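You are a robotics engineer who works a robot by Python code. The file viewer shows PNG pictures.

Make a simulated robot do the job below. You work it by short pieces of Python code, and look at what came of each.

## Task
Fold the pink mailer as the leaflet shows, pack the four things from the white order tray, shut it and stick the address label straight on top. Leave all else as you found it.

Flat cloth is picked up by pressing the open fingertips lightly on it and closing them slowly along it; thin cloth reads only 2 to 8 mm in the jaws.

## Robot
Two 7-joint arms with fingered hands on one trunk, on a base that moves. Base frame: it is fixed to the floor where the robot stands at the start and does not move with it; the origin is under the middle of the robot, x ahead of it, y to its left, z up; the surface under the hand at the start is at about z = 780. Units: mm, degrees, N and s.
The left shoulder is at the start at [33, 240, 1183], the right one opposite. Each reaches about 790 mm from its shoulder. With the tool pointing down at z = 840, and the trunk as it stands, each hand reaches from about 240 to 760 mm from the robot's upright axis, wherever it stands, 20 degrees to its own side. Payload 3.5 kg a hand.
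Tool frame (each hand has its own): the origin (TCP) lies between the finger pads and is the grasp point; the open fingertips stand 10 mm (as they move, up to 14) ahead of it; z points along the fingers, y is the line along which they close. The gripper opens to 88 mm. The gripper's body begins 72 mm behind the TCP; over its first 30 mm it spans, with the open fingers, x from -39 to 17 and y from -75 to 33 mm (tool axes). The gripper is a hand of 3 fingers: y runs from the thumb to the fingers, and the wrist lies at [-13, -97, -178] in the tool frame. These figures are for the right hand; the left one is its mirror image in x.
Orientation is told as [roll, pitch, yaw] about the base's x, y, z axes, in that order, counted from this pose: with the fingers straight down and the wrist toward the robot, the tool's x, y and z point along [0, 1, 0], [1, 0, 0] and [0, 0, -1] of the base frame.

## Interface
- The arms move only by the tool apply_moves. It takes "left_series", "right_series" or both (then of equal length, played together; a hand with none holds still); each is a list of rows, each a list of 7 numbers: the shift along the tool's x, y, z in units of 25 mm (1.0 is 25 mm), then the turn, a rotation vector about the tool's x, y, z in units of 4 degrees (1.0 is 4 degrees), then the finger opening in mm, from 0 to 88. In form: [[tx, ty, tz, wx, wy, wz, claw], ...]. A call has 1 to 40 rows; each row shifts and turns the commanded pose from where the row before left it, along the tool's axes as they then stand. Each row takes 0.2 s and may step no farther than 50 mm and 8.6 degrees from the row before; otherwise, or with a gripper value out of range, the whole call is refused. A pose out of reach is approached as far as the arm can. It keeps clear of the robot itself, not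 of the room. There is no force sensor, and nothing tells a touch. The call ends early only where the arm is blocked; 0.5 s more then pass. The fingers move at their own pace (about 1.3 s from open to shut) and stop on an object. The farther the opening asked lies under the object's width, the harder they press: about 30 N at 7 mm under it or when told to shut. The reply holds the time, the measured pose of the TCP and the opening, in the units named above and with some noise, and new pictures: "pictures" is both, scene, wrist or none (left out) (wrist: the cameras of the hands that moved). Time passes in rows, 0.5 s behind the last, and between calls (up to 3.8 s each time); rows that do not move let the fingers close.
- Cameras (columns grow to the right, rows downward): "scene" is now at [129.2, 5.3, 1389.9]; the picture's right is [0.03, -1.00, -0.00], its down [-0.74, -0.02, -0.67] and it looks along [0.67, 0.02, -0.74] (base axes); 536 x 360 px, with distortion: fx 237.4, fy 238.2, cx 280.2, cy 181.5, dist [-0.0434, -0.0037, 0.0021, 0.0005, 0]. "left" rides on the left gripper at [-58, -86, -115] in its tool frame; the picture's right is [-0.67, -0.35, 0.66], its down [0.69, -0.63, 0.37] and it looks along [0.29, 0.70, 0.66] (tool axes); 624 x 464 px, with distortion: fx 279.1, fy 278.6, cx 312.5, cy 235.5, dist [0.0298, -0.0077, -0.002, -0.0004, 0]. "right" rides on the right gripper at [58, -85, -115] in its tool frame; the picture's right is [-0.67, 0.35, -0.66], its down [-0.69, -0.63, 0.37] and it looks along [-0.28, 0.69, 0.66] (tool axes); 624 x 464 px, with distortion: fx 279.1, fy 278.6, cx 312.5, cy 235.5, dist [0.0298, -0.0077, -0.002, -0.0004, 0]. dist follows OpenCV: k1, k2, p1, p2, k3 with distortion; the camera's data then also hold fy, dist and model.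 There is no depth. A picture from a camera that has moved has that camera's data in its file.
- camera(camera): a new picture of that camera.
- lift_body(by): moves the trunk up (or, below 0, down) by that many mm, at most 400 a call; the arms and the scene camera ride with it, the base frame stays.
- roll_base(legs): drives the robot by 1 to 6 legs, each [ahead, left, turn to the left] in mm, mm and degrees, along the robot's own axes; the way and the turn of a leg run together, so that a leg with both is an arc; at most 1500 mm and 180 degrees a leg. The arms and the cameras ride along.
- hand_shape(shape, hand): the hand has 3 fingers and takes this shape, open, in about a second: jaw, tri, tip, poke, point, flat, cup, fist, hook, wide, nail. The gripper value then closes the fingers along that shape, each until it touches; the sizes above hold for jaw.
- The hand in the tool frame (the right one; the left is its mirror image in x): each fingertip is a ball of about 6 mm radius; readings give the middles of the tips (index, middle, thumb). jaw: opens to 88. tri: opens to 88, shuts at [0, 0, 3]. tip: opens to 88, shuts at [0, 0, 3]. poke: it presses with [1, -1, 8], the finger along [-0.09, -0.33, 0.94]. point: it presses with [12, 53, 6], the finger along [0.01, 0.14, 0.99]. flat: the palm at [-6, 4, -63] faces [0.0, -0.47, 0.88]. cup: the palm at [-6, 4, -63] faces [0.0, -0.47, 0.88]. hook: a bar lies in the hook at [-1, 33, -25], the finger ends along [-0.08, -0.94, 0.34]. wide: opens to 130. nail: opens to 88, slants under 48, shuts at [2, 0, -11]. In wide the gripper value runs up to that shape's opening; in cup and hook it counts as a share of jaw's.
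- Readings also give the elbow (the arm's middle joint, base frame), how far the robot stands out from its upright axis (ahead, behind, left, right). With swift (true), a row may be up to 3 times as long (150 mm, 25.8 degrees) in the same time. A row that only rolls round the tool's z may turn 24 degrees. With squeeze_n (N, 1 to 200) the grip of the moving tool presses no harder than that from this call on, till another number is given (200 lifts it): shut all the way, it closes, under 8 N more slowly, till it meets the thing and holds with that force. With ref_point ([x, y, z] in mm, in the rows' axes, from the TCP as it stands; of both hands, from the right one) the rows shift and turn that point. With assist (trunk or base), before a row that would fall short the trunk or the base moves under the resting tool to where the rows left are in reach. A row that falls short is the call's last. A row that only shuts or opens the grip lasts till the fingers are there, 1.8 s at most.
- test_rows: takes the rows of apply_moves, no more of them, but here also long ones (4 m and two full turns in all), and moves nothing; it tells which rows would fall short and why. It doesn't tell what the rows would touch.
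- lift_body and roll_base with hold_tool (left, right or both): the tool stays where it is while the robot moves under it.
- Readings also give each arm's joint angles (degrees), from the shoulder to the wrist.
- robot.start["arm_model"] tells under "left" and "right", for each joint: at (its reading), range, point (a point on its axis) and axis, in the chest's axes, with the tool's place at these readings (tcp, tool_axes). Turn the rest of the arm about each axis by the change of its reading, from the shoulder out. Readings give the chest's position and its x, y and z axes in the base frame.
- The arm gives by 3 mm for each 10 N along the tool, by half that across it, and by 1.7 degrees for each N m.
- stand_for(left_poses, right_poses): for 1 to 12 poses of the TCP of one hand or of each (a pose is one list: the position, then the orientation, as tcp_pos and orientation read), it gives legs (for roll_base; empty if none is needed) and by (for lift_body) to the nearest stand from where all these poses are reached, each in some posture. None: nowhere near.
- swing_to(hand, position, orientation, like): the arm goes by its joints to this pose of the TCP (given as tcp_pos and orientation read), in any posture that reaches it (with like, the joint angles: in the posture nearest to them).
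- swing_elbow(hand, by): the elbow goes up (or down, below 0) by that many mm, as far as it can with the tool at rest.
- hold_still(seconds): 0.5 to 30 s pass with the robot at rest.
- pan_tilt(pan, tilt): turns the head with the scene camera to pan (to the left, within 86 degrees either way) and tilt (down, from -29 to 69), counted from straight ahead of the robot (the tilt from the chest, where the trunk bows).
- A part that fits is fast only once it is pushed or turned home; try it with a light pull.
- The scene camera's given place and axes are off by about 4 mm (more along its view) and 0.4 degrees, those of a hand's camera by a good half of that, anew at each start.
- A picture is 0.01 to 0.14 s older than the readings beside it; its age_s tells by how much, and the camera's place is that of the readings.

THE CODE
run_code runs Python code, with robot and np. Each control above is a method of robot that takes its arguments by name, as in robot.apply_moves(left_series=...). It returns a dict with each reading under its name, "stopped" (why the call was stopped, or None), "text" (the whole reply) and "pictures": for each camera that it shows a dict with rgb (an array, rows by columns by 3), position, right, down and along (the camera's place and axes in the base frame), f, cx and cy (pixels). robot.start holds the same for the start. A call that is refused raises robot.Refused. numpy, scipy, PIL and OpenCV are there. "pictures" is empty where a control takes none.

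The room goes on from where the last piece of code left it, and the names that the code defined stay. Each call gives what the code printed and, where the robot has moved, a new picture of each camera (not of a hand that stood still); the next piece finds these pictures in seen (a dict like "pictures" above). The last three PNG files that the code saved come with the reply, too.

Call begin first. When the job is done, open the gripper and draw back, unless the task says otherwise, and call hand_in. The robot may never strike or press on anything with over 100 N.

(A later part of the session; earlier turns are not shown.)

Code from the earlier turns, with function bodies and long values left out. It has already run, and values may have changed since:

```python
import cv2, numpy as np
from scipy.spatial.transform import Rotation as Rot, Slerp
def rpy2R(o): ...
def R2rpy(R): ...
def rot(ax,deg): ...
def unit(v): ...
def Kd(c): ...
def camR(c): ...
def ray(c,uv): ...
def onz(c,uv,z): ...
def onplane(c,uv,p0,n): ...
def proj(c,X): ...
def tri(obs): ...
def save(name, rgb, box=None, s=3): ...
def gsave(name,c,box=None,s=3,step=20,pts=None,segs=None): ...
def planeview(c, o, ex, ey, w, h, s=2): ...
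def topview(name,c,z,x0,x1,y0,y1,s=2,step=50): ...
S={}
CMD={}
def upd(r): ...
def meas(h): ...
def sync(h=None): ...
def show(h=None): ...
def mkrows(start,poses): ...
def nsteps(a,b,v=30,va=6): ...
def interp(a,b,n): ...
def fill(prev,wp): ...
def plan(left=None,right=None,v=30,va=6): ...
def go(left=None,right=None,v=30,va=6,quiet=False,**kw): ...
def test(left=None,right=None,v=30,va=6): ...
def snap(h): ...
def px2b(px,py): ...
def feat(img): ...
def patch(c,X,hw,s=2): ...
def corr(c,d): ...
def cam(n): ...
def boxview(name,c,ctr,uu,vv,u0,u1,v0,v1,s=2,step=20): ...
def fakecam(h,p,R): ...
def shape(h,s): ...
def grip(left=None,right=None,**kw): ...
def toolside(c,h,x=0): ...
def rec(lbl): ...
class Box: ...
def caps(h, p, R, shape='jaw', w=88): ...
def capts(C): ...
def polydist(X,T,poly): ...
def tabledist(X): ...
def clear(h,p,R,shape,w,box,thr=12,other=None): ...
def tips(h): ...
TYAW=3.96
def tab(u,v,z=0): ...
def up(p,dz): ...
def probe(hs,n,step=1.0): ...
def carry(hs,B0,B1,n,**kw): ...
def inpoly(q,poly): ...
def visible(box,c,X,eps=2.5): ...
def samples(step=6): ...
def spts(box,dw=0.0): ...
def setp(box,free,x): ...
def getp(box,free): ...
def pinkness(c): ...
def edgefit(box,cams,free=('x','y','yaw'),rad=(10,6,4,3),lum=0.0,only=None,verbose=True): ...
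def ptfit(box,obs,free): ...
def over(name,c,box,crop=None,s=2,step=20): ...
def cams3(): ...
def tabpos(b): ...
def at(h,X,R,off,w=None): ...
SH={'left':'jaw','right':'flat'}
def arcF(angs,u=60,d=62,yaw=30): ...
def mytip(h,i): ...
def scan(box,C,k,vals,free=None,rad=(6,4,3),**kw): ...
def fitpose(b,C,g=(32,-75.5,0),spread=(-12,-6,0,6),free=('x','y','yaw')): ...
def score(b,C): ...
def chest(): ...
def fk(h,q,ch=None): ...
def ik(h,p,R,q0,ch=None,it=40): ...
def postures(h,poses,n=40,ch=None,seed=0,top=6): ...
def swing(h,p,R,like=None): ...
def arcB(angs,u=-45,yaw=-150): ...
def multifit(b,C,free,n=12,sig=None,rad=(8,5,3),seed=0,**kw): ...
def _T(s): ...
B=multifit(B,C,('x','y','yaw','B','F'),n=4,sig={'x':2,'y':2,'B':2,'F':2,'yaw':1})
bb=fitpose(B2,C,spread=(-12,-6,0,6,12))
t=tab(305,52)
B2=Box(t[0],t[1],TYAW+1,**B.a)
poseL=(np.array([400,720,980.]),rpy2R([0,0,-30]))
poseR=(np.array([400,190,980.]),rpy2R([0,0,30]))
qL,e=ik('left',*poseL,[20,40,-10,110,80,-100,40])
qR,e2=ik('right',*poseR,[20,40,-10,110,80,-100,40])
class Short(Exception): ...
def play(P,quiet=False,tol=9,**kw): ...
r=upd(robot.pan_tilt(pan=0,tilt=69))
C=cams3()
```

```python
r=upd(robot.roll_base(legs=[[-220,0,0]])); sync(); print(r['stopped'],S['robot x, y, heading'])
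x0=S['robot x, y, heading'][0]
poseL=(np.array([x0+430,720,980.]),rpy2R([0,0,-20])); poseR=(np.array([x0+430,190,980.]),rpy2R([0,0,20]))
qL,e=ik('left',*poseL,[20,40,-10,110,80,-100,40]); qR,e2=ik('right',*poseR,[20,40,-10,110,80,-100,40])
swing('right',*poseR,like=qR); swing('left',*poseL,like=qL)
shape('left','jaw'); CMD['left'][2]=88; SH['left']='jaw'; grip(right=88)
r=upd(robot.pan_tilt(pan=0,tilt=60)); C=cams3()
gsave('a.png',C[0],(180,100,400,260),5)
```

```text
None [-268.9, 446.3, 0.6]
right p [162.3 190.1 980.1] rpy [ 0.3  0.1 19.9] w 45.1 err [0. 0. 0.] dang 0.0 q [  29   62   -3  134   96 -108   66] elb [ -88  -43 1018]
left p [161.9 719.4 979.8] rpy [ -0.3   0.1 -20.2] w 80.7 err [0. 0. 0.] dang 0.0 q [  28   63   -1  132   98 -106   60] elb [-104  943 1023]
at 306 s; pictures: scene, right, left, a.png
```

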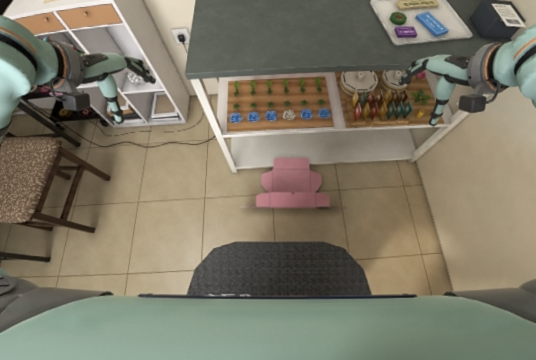

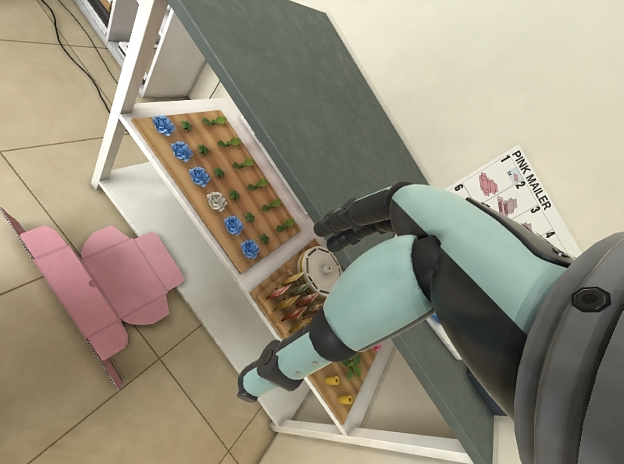

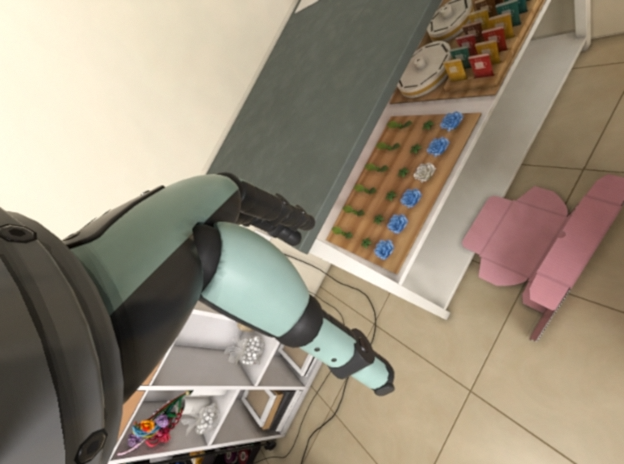

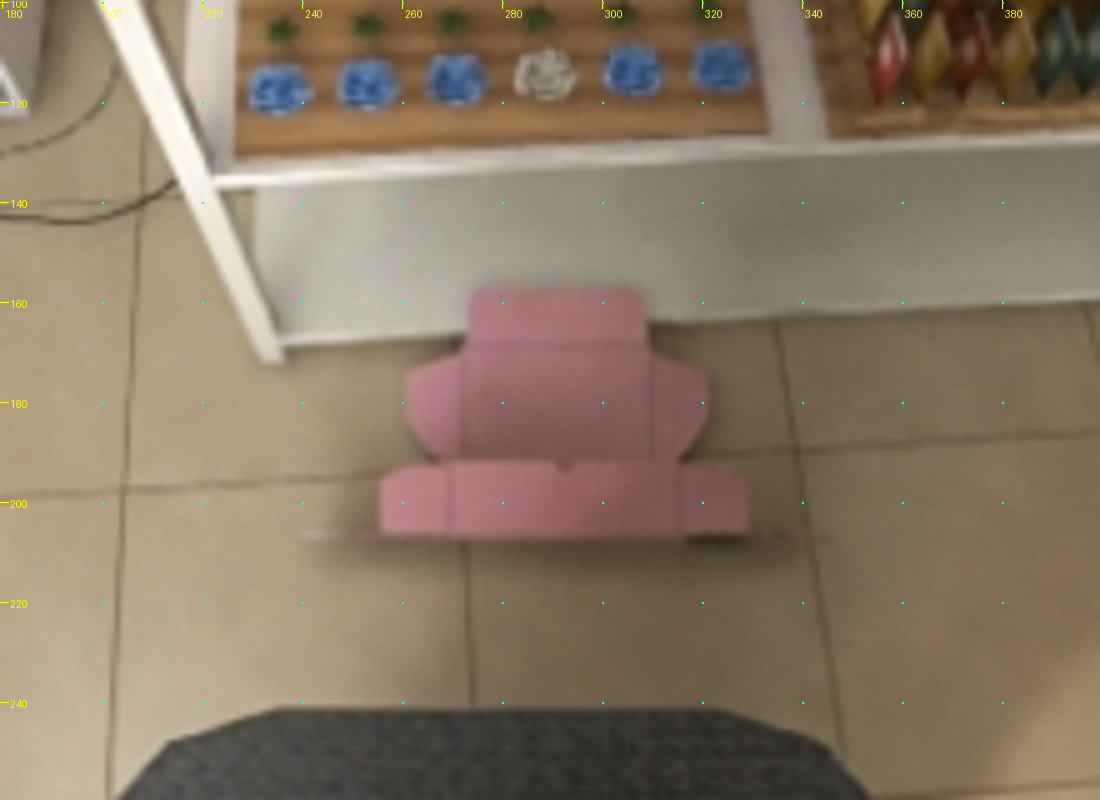

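```python
gsave('b.png',C[2],(0,190,220,410),5); gsave('c.png',C[1],(440,150,624,350),5)
X=onz(C[0],[(292,207)],150)[0]; print(X)
Bf=Box(X[0]+75.5,X[1],0,F=93,B=92,tilt=-75,roll=0); Bf.z=150
obs=[(C[0],('F',-118,-75.5),(269,207)),(C[0],('F',118,-75.5),(316,207)),(C[0],('F',0,-139),(292,193.5)),(C[0],('dL',-176,268),(260.5,174)),(C[0],('dR',176,268),(321,174)),(C[0],('tuck',-99,361),(274,158)),(C[0],('tuck',99,361),(308,158)),
     (C[2],('F',0,-139),(90,284)),(C[2],('IR',276,-70),(120,389)),(C[2],('dR',176,268),(171,313)),(C[1],('IL',-276,-70),(538,340)),(C[1],('dL',-176,268),(480,277))]
Bf=ptfit(Bf,obs,('x','y','z','yaw','tilt','roll','B','F'))
Bf=edgefit(Bf,C,free=('x','y','z','yaw','tilt','roll','B','F','tuck','lid'),rad=(4,3,2))
for p in (('F',0,-75.5),('F',0,-150),('B',0,75.5),('B',0,150),('tuck',0,367),('IL',-276,-70),('IR',276,-70)): print(p,Bf.pt(*p))
over('a.png',C[2],Bf,(0,190,220,410),5)
```

```text
[183.6 385.3 150. ]
ptfit {'x': 260.9, 'y': 376.9, 'z': 153.4, 'yaw': -4.6, 'tilt': -76.6, 'roll': -5.6, 'B': 93.2, 'F': 91.0} [ 0.3 -0.3 -0.3 -0.8  0.3  0.5  0.3  0.3  0.6 -0.5 -0.1  0.3 -0.1 -0.2 -0.8  0.5  1.2  0.3 -1.2  0.5 -0.5  1.  -1.1 -0.5]
fit {'x': 259.0, 'y': 383.2, 'z': 148.8, 'yaw': 0.3, 'tilt': -74.9, 'roll': -0.1, 'B': 90.7, 'F': 87.6, 'tuck': -4.5, 'lid': 0.3} n 1196 inl 888
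('F', 0, -75.5) [183.5 382.7 148.8]
('F', 0, -150) [254.5 383.2 171.2]
('B', 0, 75.5) [222.7 383.    3. ]
('B', 0, 150) [294.4 383.5  23.2]
('tuck', 0, 367) [504.2 385.   77.9]
('IL', -276, -70) [182.9 658.7 143.4]
('IR', 276, -70) [186.8 106.8 143.6]
at 306 s; pictures: b.png, c.png, a.png
```

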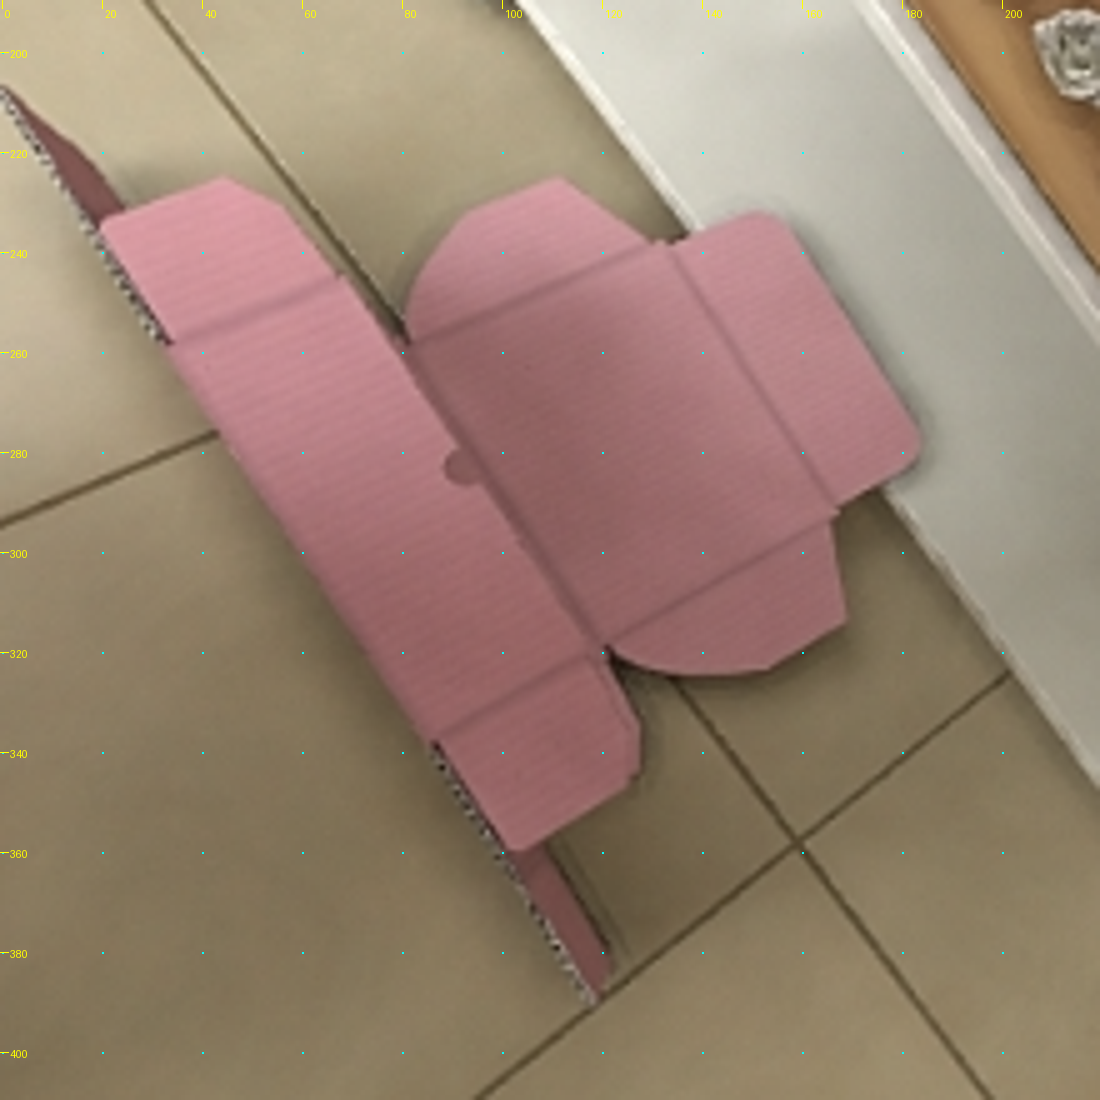

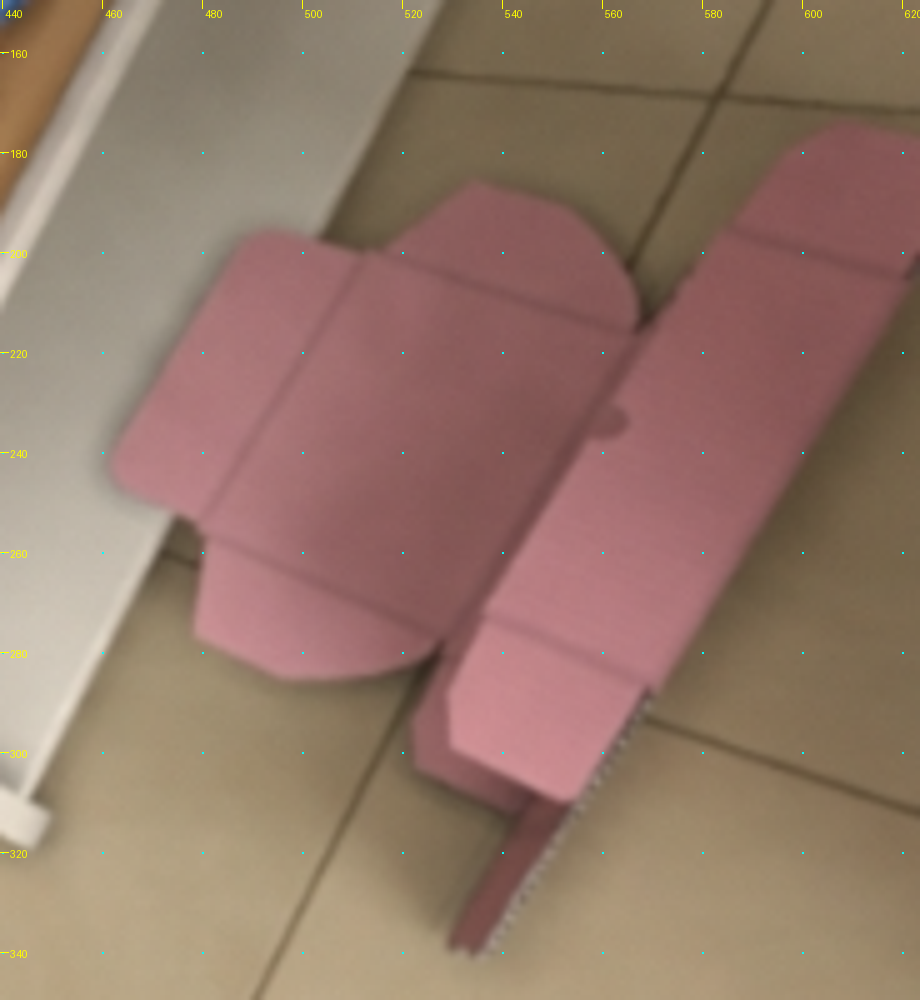

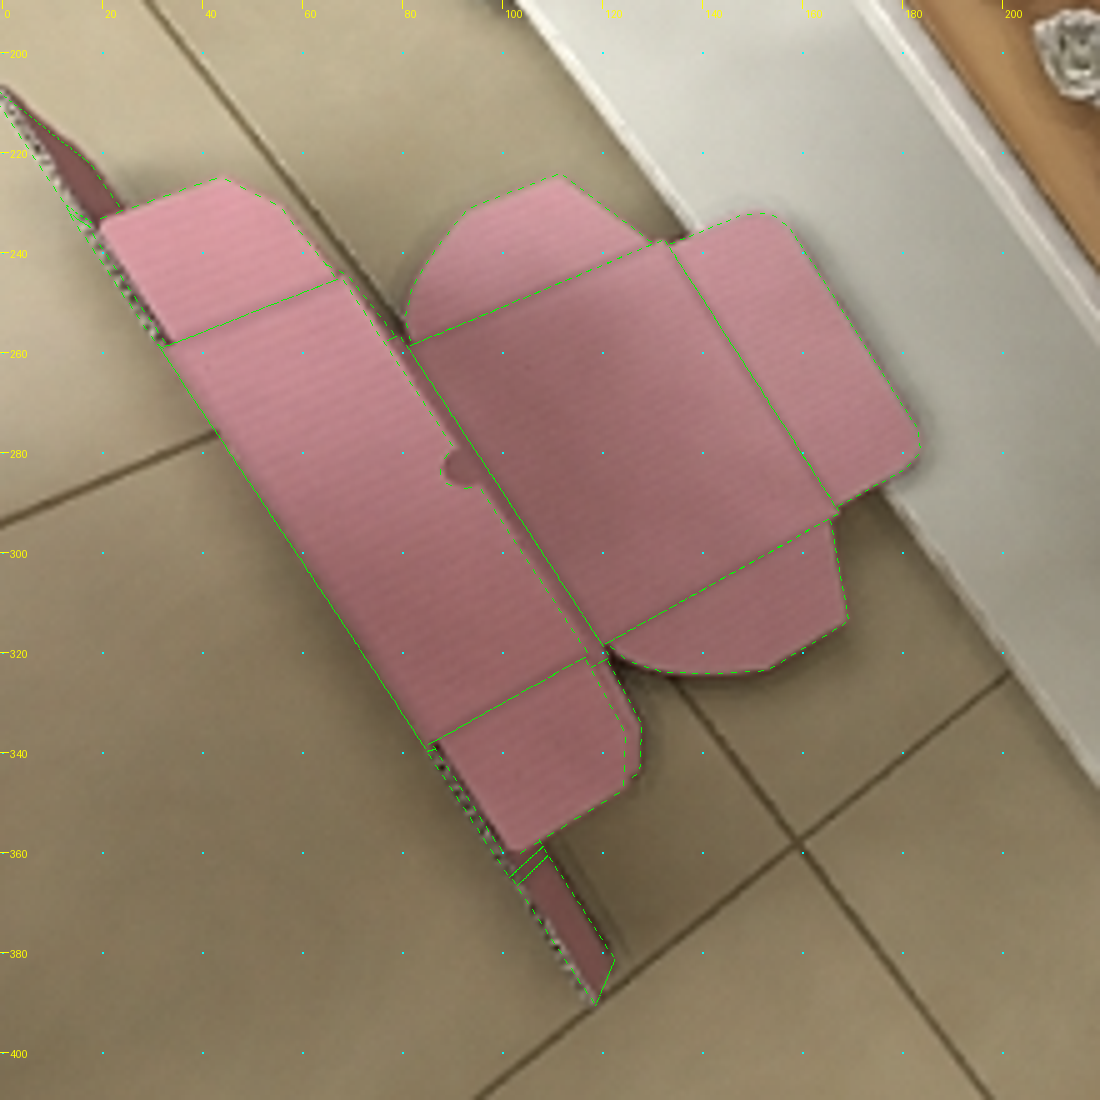

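```python
for pos,o in (([186,200,130],[0,0,0]),([186,200,130],[0,20,0]),([186,200,130],[0,28,0]),([240,350,168],[0,28,0]),([240,350,168],[0,28,90])):
    r=robot.stand_for(right_poses=[pos+o]); print(pos,o,r['text'])
r=upd(robot.lift_body(by=-218)); sync(); print(r['stopped'],S['trunk travel left (down, up)'],S['chest position'],S['chest axes'],S['stands out']); show()
for h in ('left','right'): print(fk(h,S[h+'_joint angles'])[2][1])
```

```text
[186, 200, 130] [0, 0, 0] legs: None
by: None
[186, 200, 130] [0, 20, 0] legs: [[150.0, -75.0, 0.0], [0.0, 0.0, 15.0]]
by: -200.0
[186, 200, 130] [0, 28, 0] legs: [[150.0, -75.0, 0.0], [0.0, 0.0, 15.0]]
by: -200.0
[240, 350, 168] [0, 28, 0] legs: [[150.0, 75.0, 0.0], [0.0, 0.0, 15.0]]
by: -200.0
[240, 350, 168] [0, 28, 90] legs: [[150.0, 75.0, 0.0], [0.0, 0.0, 15.0]]
by: -200.0
None [0.0, 454.0] [-145.3, 446.9, 887.0] [[0.8605, 0.0075, -0.5094], [-0.0087, 1.0, 0.0], [0.5094, 0.0044, 0.8605]] [517.0, 252.0, 604.0, 601.0]
left p [175.4 720.4 704. ] rpy [ -2.5   6.7 -20. ] w 86.6 err [0. 0. 0.] dang 0.0 q [  8  92  30 144 101 -80  64] elb [-70 988 876]
right p [178.3 190.2 673.4] rpy [ 3.6 10.5 20.2] w 81.2 err [0. 0. 0.] dang 0.0 q [ 19  95  11 144  96 -77  68] elb [-41 -87 880]
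[-111.7  685.6  867.8]
[-104.2  205.2  865.9]
at 312 s; pictures: scene, right, left
```

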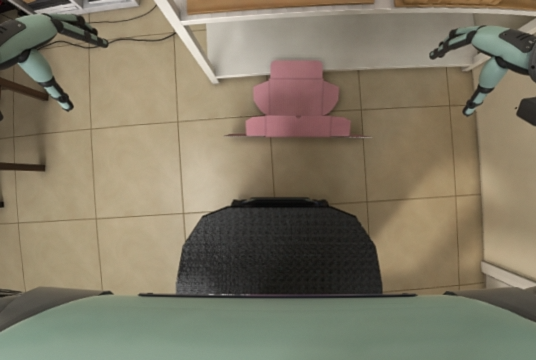

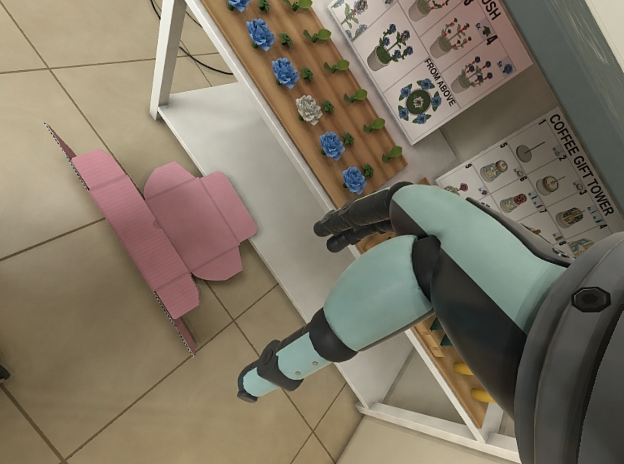

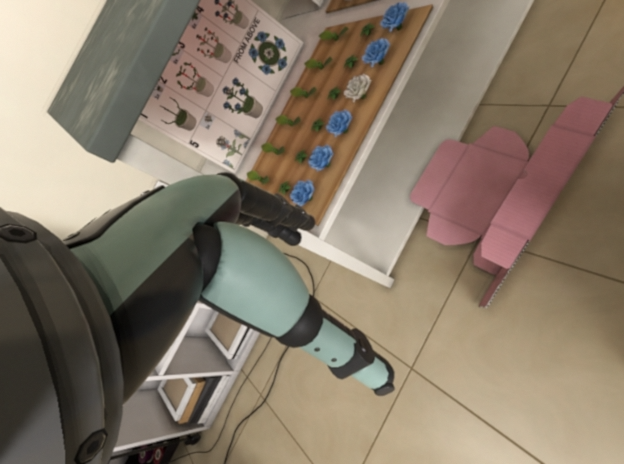

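```python
c0,A0=chest(); rx,ry,_=S['robot x, y, heading']
for ax in (-200,-160,-130):
    ch=(c0+[ax-rx,383-ry,0],A0)
    for pit in (0,10,20):
        p=Bf.pt('IR',235,-54); R=rpy2R([0,pit,0])
        print(ax,pit,np.round(p),end=' '); postures('right',[(up(p,150),R),(up(p,60),R),(p,R)],n=10,ch=ch,top=2)
```

```text
-200 0 [191. 148. 128.] margin 26 [  67   50 -117   98  138   75  -64] -> [  51   23 -113   39  134   46  -37] elbow [152 -25 687] [ 76  82 588]
margin 23 [  18   44  -47   98  141   51 -111] -> [ 29  16 -35  38  91  19 -58] elbow [-50 -45 628] [-15  89 568]
-200 10 [191. 148. 128.] margin 9 [  76   50 -124   99  155   65  -60] -> [  56   25 -116   43  152   35  -42] elbow [186 -10 711] [103  77 600]
margin 9 [  9 -14  17  98  18 -54  -7] -> [ 28   0  16  43  14 -13 -15] elbow [-127  207  585] [-26 150 563]
-200 20 [191. 148. 128.] margin 6 [ 16 -17  24  96  15 -69  -4] -> [ 33  -2  24  41   7 -28  -8] elbow [-93 223 580] [ -1 158 565]
-160 0 [191. 148. 128.] margin 29 [  63   50 -118  101  133   82  -66] -> [  48   24 -114   44  132   53  -39] elbow [176 -30 677] [104  72 586]
margin 29 [  13   44  -47  100  135   51 -108] -> [ 24  18 -40  44  91  24 -58] elbow [-40 -47 634] [ -1  76 571]
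-160 10 [191. 148. 128.] margin 15 [  72   50 -124  102  149   71  -61] -> [  54   27 -117   49  148   43  -43] elbow [211 -17 699] [133  66 599]
margin 11 [  20   48  -52  102  153   57 -117] -> [ 27  22 -44  49 138  23 -96] elbow [  0 -59 640] [ 16  60 575]
-160 20 [191. 148. 128.] margin 6 [  8 -17  20 100  17 -67  -5] -> [ 25  -3  21  49   9 -28  -9] elbow [-90 222 590] [ -2 161 564]
-130 0 [191. 148. 128.] margin 33 [   7   42  -45  102  131   50 -108] -> [ 20  18 -40  46  87  26 -56] elbow [-40 -43 638] [  7  72 573]
margin 29 [  60   50 -118  102  128   86  -67] -> [  46   25 -115   46  130   57  -40] elbow [192 -32 668] [122  67 584]
-130 10 [191. 148. 128.] margin 18 [  69   50 -125  104  144   76  -62] -> [  52   27 -118   52  145   47  -43] elbow [228 -21 689] [153  60 596]
margin 16 [  17   48  -53  104  148   58 -114] -> [ 23  23 -46  52 131  25 -90] elbow [ 14 -63 645] [ 27  52 577]
-130 20 [191. 148. 128.] margin 6 [  2 -17  17 103  18 -64  -6] -> [ 20  -4  19  53  11 -27 -10] elbow [-86 221 599] [  1 163 566]
margin 1 [  78   47 -132  104  160   63  -56] -> [  58   27 -124   53  163   36  -45] elbow [264   1 711] [180  67 607]
at 312 s; pictures: none, as the robot has not moved
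```

```python
r=upd(robot.roll_base(legs=[[62,-64,-0.5]])); sync(); print(r['stopped'],S['robot x, y, heading'])
R_=rpy2R([0,0,0]); gL=Bf.pt('IL',-235,-53); gR=Bf.pt('IR',235,-53)
midL=(np.array([230,640,520.]),R_,50); midR=(np.array([230,126,520.]),R_,50)
test(left=[midL,(up(gL,110),R_),(gL,R_)],right=[midR,(up(gR,110),R_),(gR,R_)])
```

```text
None [-209.6, 385.7, 0.0]
left hand would fall short: row 9, 10, 11, 12, 13, 14, 15, 16, 17, 18, 19, 20, 21 (row 9: joint 1, 2 at its end (1 is at the shoulder); short by 17.0 mm and 0.0 degrees; another posture of the arm reaches the last pose; with assist the robot looks for a place from which the rows are in reach)
right hand would fall short: row 9, 10, 11, 12, 13, 14, 15, 16, 17, 18, 19, 20, 21 (row 9: joint 1, 2 at its end (1 is at the shoulder); short by 20.0 mm and 0.0 degrees; another posture of the arm reaches the last pose; with assist the robot looks for a place from which the rows are in reach)
left fingertips at the last pose, as now bent (base frame): [[238.0, 616.0, 126.0], [238.0, 630.0, 125.0], [138.0, 621.0, 126.0]]
right fingertips at the last pose, as now bent (base frame): [[243.0, 152.0, 126.0], [243.0, 137.0, 124.0], [143.0, 147.0, 127.0]]
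at 316 s; pictures: scene, right, left
```

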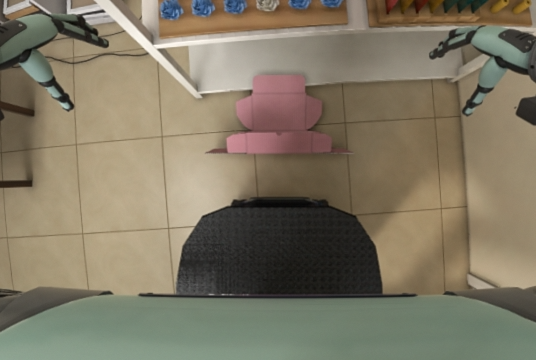

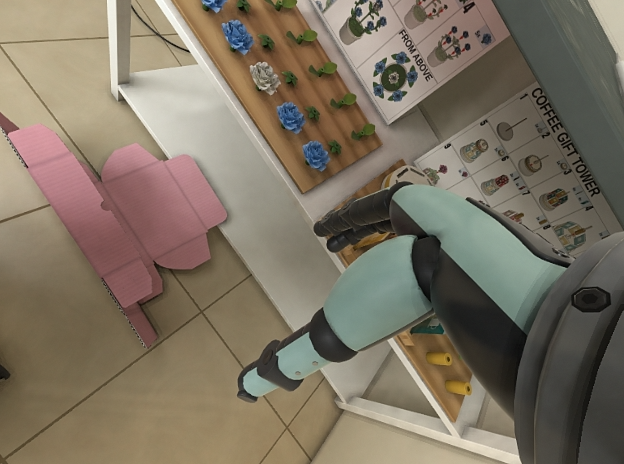

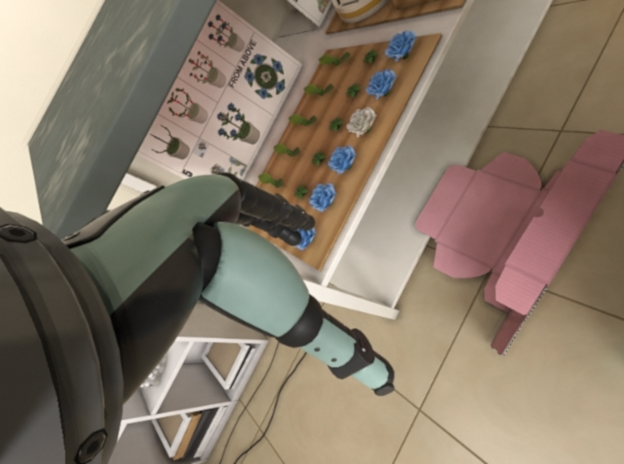

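```python
show()
for pit in (0,15):
  R_=rpy2R([0,pit,0])
  path=[(up(gR,400),R_),(up(gR,300),R_),(up(gR,200),R_),(up(gR,100),R_),(gR,R_)]
  res=postures('right',path,n=40)
  for m,Q in res[:3]: print(np.round(Q).astype(int).tolist())
```

```text
left p [240.6 649.4 701.6] rpy [ -2.6   7.1 -20.5] w 86.6 err [0. 0. 0.] dang 0.0 q [  8  92  29 144 101 -80  64] elb [ -6 919 872]
right p [239.3 121.7 671.5] rpy [ 3.8 10.7 19.8] w 81.2 err [0. 0. 0.] dang 0.0 q [ 19  95  11 144  96 -77  68] elb [  18 -155  879]
no posture
no posture
at 316 s; pictures: none, as the robot has not moved
```

```python
for pit in (-5,5):
  R_=rpy2R([0,pit,0])
  path=[(gR,R_),(up(gR,100),R_),(up(gR,170),R_),(up(gR,240)+[30,0,0],R_)]
  res=postures('right',path,n=30)
  for m,Q in res[:3]: print(np.round(Q).astype(int).tolist())
```

```text
margin 26 [ 45  20 -96  32 117  45 -36] -> [ 46  64 -79 116 138  74 -94] elbow [ 40  88 577] [ 65 -95 702]
margin 23 [ 29   0  19  31 -27  17   8] -> [  4  24 -16 115   3 -52  50] elbow [-27 146 563] [-147   24  605]
margin 18 [ 31  -5  39  31 -61  21  22] -> [  7  33 -23 115   0 -55  64] elbow [-21 163 564] [-123  -13  617]
margin 16 [  33   -7   48   31  118  -24 -143] -> [  11   41  -31  115  147   58 -134] elbow [-17 170 565] [-95 -44 630]
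margin 16 [  31   13  -33   31 -103  -25  156] -> [  7  33 -24 115   0 -55  65] elbow [-14 102 566] [-121  -16  618]
margin 12 [ 39  20 -74  32 -59 -38 160] -> [ 18  50 -41 115  -2 -62  92] elbow [ 19  85 573] [-54 -73 649]
[[45, 20, -96, 32, 117, 45, -36], [40, 45, -82, 81, 126, 59, -74], [41, 55, -81, 102, 130, 69, -86], [46, 64, -79, 116, 138, 74, -94]]
[[29, 0, 19, 31, -27, 17, 8], [8, 12, -12, 80, -24, -20, 49], [2, 19, -17, 100, -11, -36, 50], [4, 24, -16, 115, 3, -52, 50]]
[[31, -5, 39, 31, -61, 21, 22], [10, 19, -22, 80, -32, -25, 71], [5, 27, -25, 100, -16, -40, 67], [7, 33, -23, 115, 0, -55, 64]]
margin 29 [ 30  16 -32  40 -52 -16 101] -> [ 11  32 -20 115  18 -68  58] elbow [-14  88 568] [-102   -9  608]
margin 28 [ 28   8  -9  39 -48  -7  70] -> [ 23  52 -42 116  17 -69  87] elbow [-28 114 564] [-25 -77 654]
margin 28 [ 39  24 -66  40 -40 -27 129] -> [ 26  54 -46 116  17 -69  91] elbow [ 25  65 578] [-12 -83 662]
margin 28 [ 27   5   0  39 -28  -5  38] -> [ 12  34 -22 115  18 -68  60] elbow [-31 127 563] [-97 -16 611]
margin 26 [27  3  5 39 -7 -4 12] -> [  6   8  -3 115  19 -68  28] elbow [-32 133 563] [-143   99  583]
margin 9 [  51   25 -104   40  139   37  -45] -> [  70   65 -103  117  155   72  -84] elbow [ 73  71 591] [144 -77 747]
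[[30, 16, -32, 40, -52, -16, 101], [14, 24, -26, 83, -5, -38, 59], [9, 29, -24, 102, 5, -52, 58], [11, 32, -20, 115, 18, -68, 58]]
[[28, 8, -9, 39, -48, -7, 70], [24, 38, -49, 83, -8, -45, 91], [21, 46, -46, 103, 3, -57, 89], [23, 52, -42, 116, 17, -69, 87]]
[[39, 24, -66, 40, -40, -27, 129], [27, 40, -53, 84, -8, -46, 96], [23, 48, -50, 103, 3, -58, 93], [26, 54, -46, 116, 17, -69, 91]]
at 316 s; pictures: none, as the robot has not moved
```

```python
R_=rpy2R([0,-3,0]); tops={'right':up(gR,230)+[20,0,0],'left':up(gL,230)+[20,0,0]}; QS={}
for h in ('right','left'):
    q,e=ik(h,tops[h],R_,[6,26,-17,113,5,-55,52]); QS[h]=q; q0=np.array(S[h+'_joint angles']); print(h,q,e)
    ext=[]
    for t in np.linspace(0,1,11):
        p,R,pts,_=fk(h,q0+(q-q0)*t); X,rr,_=capts(caps(h,p,R,'jaw',88)); ext.append(np.r_[p,(X[:,0]+rr).max(),(X[:,2]-rr).min()])
    print(np.round(ext)[::2])
```

```text
right [  3.9  25.6 -17.7 113.5   3.1 -53.1  52.2] 0.003003742530870685
[[238. 120. 674. 298. 656.]
 [276.  99. 624. 335. 612.]
 [290.  81. 558. 348. 549.]
 [280.  78. 483. 336. 474.]
 [250.  99. 413. 306. 403.]
 [211. 148. 357. 267. 347.]]
left [  3.2  26.7 -17.2 113.5   3.5 -51.7  52.2] 0.004462998395201268
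[[239. 648. 705. 297. 691.]
 [277. 688. 651. 335. 642.]
 [288. 718. 577. 345. 568.]
 [273. 722. 494. 330. 484.]
 [243. 689. 415. 300. 405.]
 [208. 618. 357. 264. 347.]]
at 316 s; pictures: none, as the robot has not moved
```

```python
for h in ('right','left'): swing(h,tops[h],R_,like=QS[h])
test(left=[(up(gL,110),R_,50),(gL,R_)],right=[(up(gR,110),R_,50),(gR,R_)])
C=cams3(); Bf=edgefit(Bf,C,free=('x','y','z','yaw','tilt','roll','B','F','tuck','SL','SR'),rad=(6,4,3,2))
over('a.png',C[2],Bf); over('b.png',C[1],Bf)
```

```text
right p [210.7 148.6 357.1] rpy [ 0.1 -3.  -0.1] w 81.2 err [0. 0. 0.] dang 0.0 q [  4  25 -17 114   4 -53  51] elb [-150   22  608]
left p [208.4 617.4 357. ] rpy [ 0.1 -2.8 -0.1] w 86.6 err [0. 0. 0.] dang 0.0 q [  3  25 -16 114   4 -52  50] elb [-152  743  609]
every row is in reach
left fingertips at the last pose, as now bent (base frame): [[238.0, 613.0, 127.0], [238.0, 627.0, 126.0], [138.0, 618.0, 123.0]]
right fingertips at the last pose, as now bent (base frame): [[241.0, 152.0, 128.0], [241.0, 137.0, 127.0], [141.0, 146.0, 124.0]]
fit {'x': 258.1, 'y': 383.6, 'z': 167.9, 'yaw': 0.2, 'tilt': -77.4, 'roll': 0.4, 'B': 89.1, 'F': 99.1, 'tuck': 1.1, 'SL': 0.2, 'SR': -0.2} n 986 inl 825
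at 323 s; pictures: scene, right, left, a.png, b.png
```

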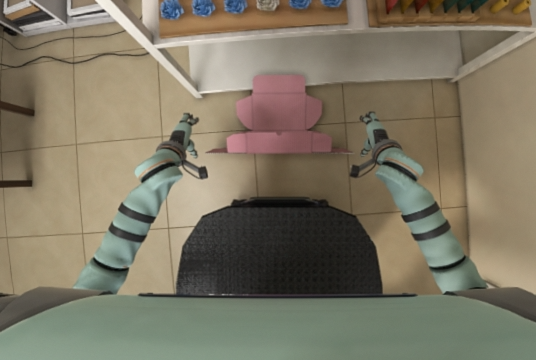

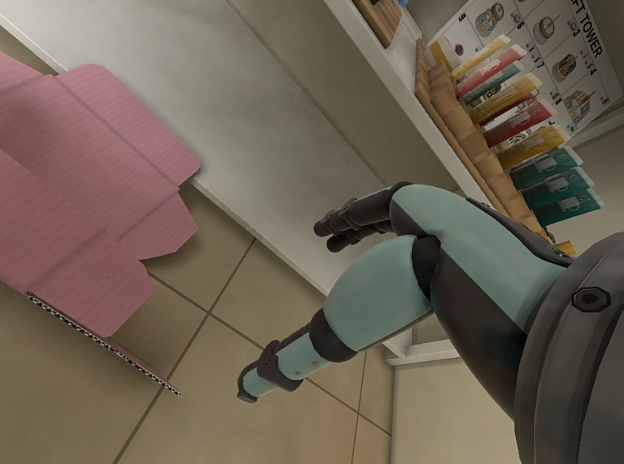

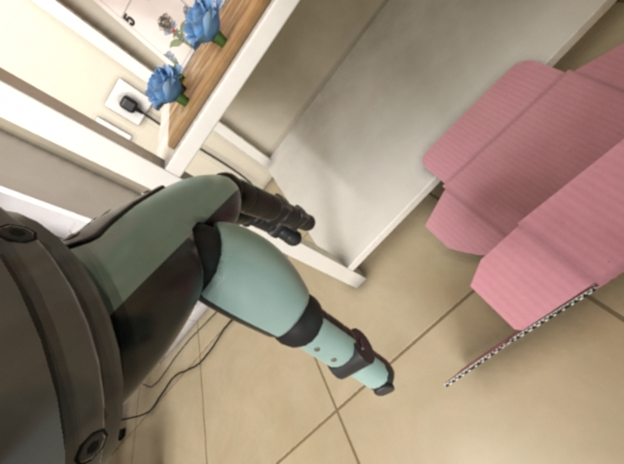

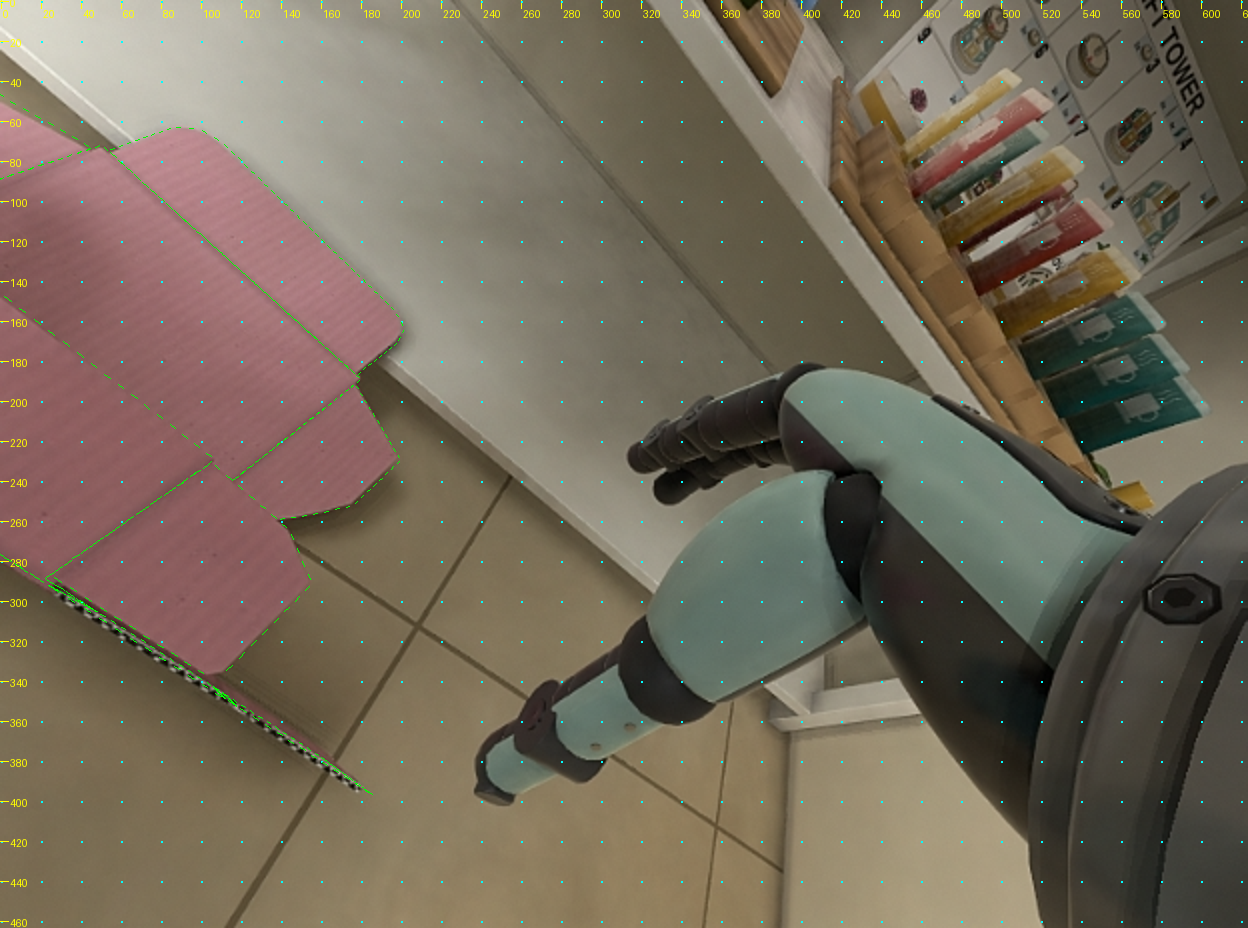

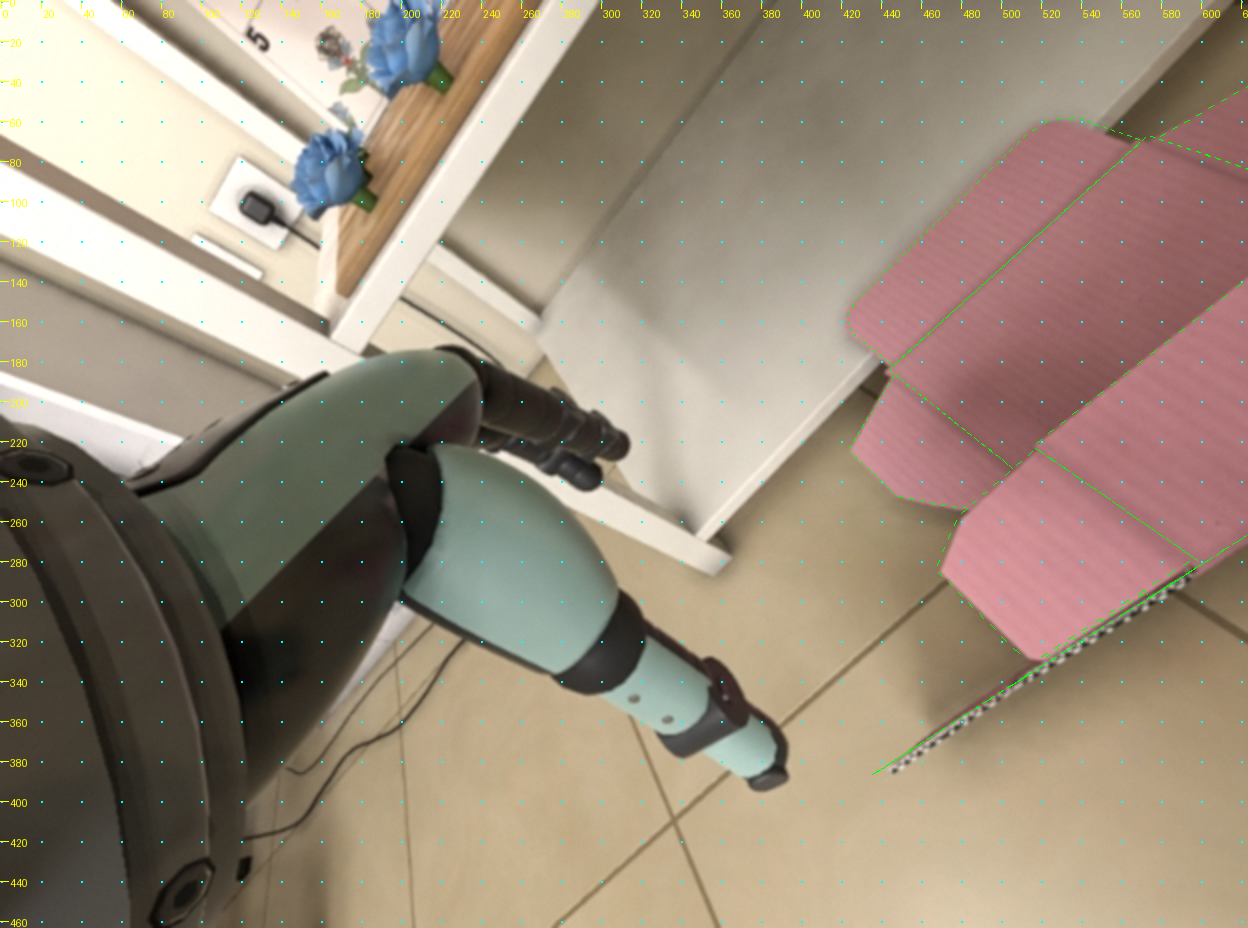

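```python
Bf.z=148.5; Bf.a.update(F=92,B=91,tilt=-75.5)
Bf=edgefit(Bf,C,free=('x','y','yaw','tilt','roll','B','F','tuck','SL','SR'),rad=(8,6,4,3,2))
print(proj(C[2],Bf.pt('IR',276,-70)),proj(C[1],Bf.pt('IL',-276,-70)))
gL=Bf.pt('IL',-238,-46); gR=Bf.pt('IR',238,-46); print(gL,gR)
R_=rpy2R([0,-5,0])
go(left=[(up(gL,70)+[-8,0,0],R_,50)],right=[(up(gR,70)+[-8,0,0],R_,50)],v=20); sync()
go(left=[(gL,R_,50)],right=[(gR,R_,50)],v=12)
C=cams3(); over('a.png',C[2],Bf); over('b.png',C[1],Bf)
```

```text
fit {'x': 262.4, 'y': 385.4, 'yaw': 1.7, 'tilt': -77.4, 'roll': 1.9, 'B': 93.3, 'F': 84.3, 'tuck': 0.7, 'SL': 0.2, 'SR': -0.1} n 992 inl 766
[[180.9 393.3]] [[440.1 384.1]]
[194.3 621.4 121.5] [192.7 145.4 118. ]
left p [184.8 619.8 190.5] rpy [-0.2 -5.2 -0.1] w 50.2 err [-1.5 -1.6 -1. ] dang 0.3 q [ 12   8  -6  68 -33  -9  48] elb [-118  656  573]
right p [185.3 143.6 187.1] rpy [-0.2 -4.9  0.3] w 49.8 err [ 0.6 -1.8 -0.9] dang 0.4 q [ 12   7  -5  67 -36  -8  49] elb [-119  114  571]
left p [195.2 623.5 121.3] rpy [ 0.2 -5.   0.3] w 50.2 err [ 0.9  2.1 -0.2] dang 0.4 q [ 34   0  32  24 -45  23  12] elb [ -6 617 564]
right p [193.9 146.9 119.9] rpy [ 0.3 -5.1  0. ] w 49.8 err [1.2 1.5 1.9] dang 0.3 q [ 33   8 -14  21  26  24 -15] elb [ -2 126 567]
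at 331 s; pictures: scene, right, left, a.png, b.png
```

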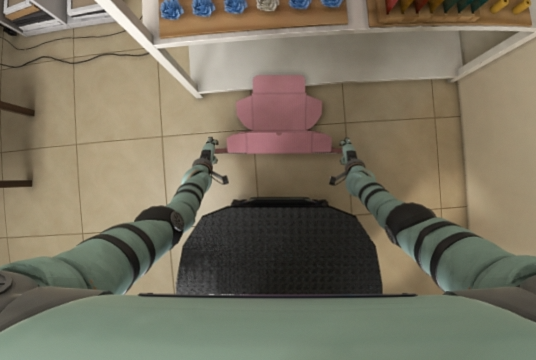

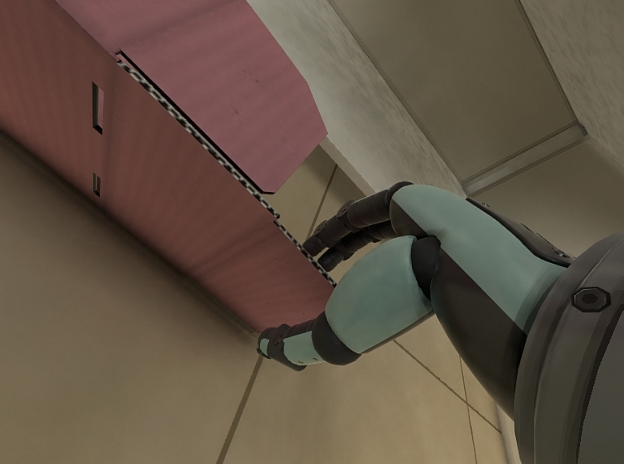

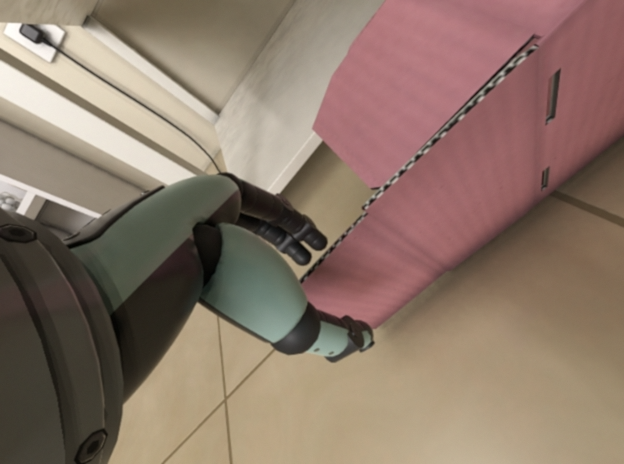

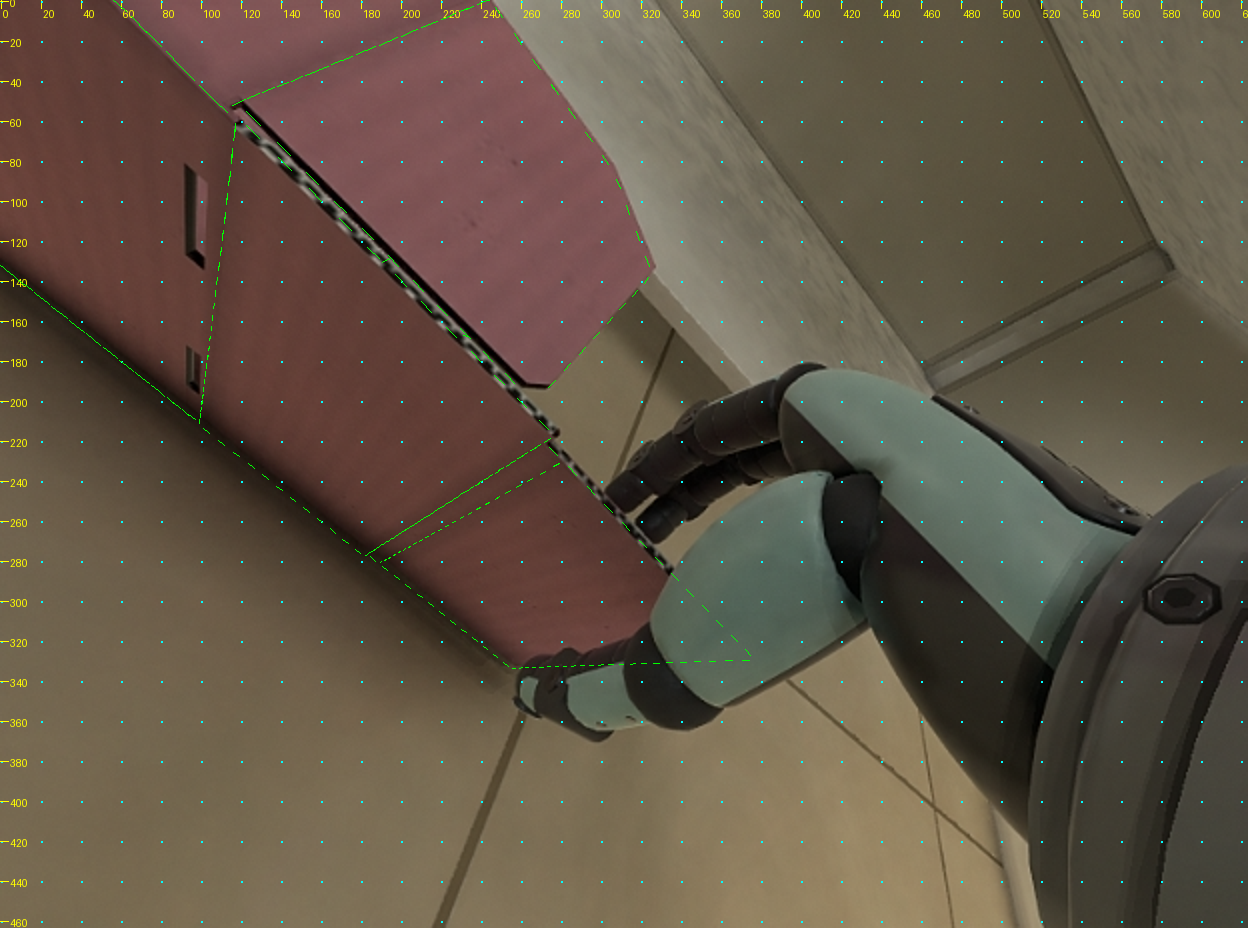

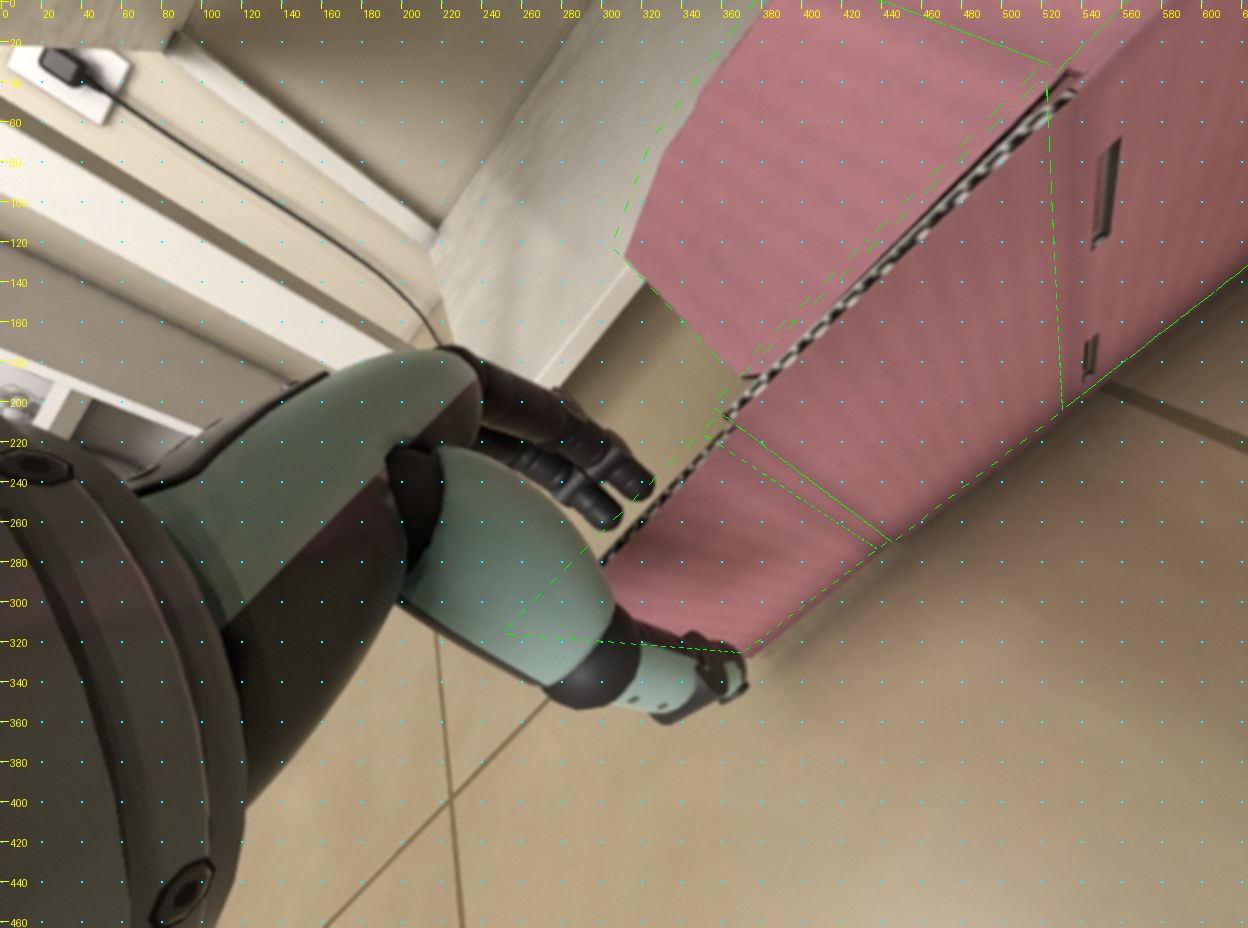

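```python
sync()
go(left=[(CMD['left'][0]+[-2.5,0,0],)],right=[(CMD['right'][0]+[-1,0,0],)],quiet=True)
grip(left=0,right=0,squeeze_n=18); upd(robot.hold_still(seconds=0.6)); print(S['left_fingertips'],S['right_fingertips'])
go(left=[(CMD['left'][0]+[0,0,30],),(CMD['left'][0]+[-15,0,90],)],right=[(CMD['right'][0]+[0,0,30],),(CMD['right'][0]+[-15,0,90],)],v=8)
print(S['left_fingertips'],S['right_fingertips'])
```

```text
[[-5.1, 0.8, 3.2], [7.7, 1.8, 2.7], [0.0, -7.8, 2.7]] [[6.4, 2.0, 1.9], [-10.9, 2.4, 2.5], [0.4, -8.6, 2.2]]
left p [178.3 623.7 212.8] rpy [ 0.1 -4.9  0.4] w 0.1 err [0.6 0.2 1.5] dang 0.2 q [  8  11 -10  76 -28 -15  50] elb [-139  671  583]
right p [177.2 145.2 209.6] rpy [ 0.3 -5.   0.1] w 0.1 err [-0.7 -1.7 -0.3] dang 0.1 q [  8  -3   8  75  27 -12 -26] elb [-143  153  579]
[[-5.5, 2.0, 2.5], [7.4, 3.1, 3.2], [0.0, -7.1, 2.9]] [[5.8, 3.2, 1.7], [-9.7, 2.0, 3.0], [0.4, -8.6, 2.2]]
at 338 s; pictures: scene, right, left
```

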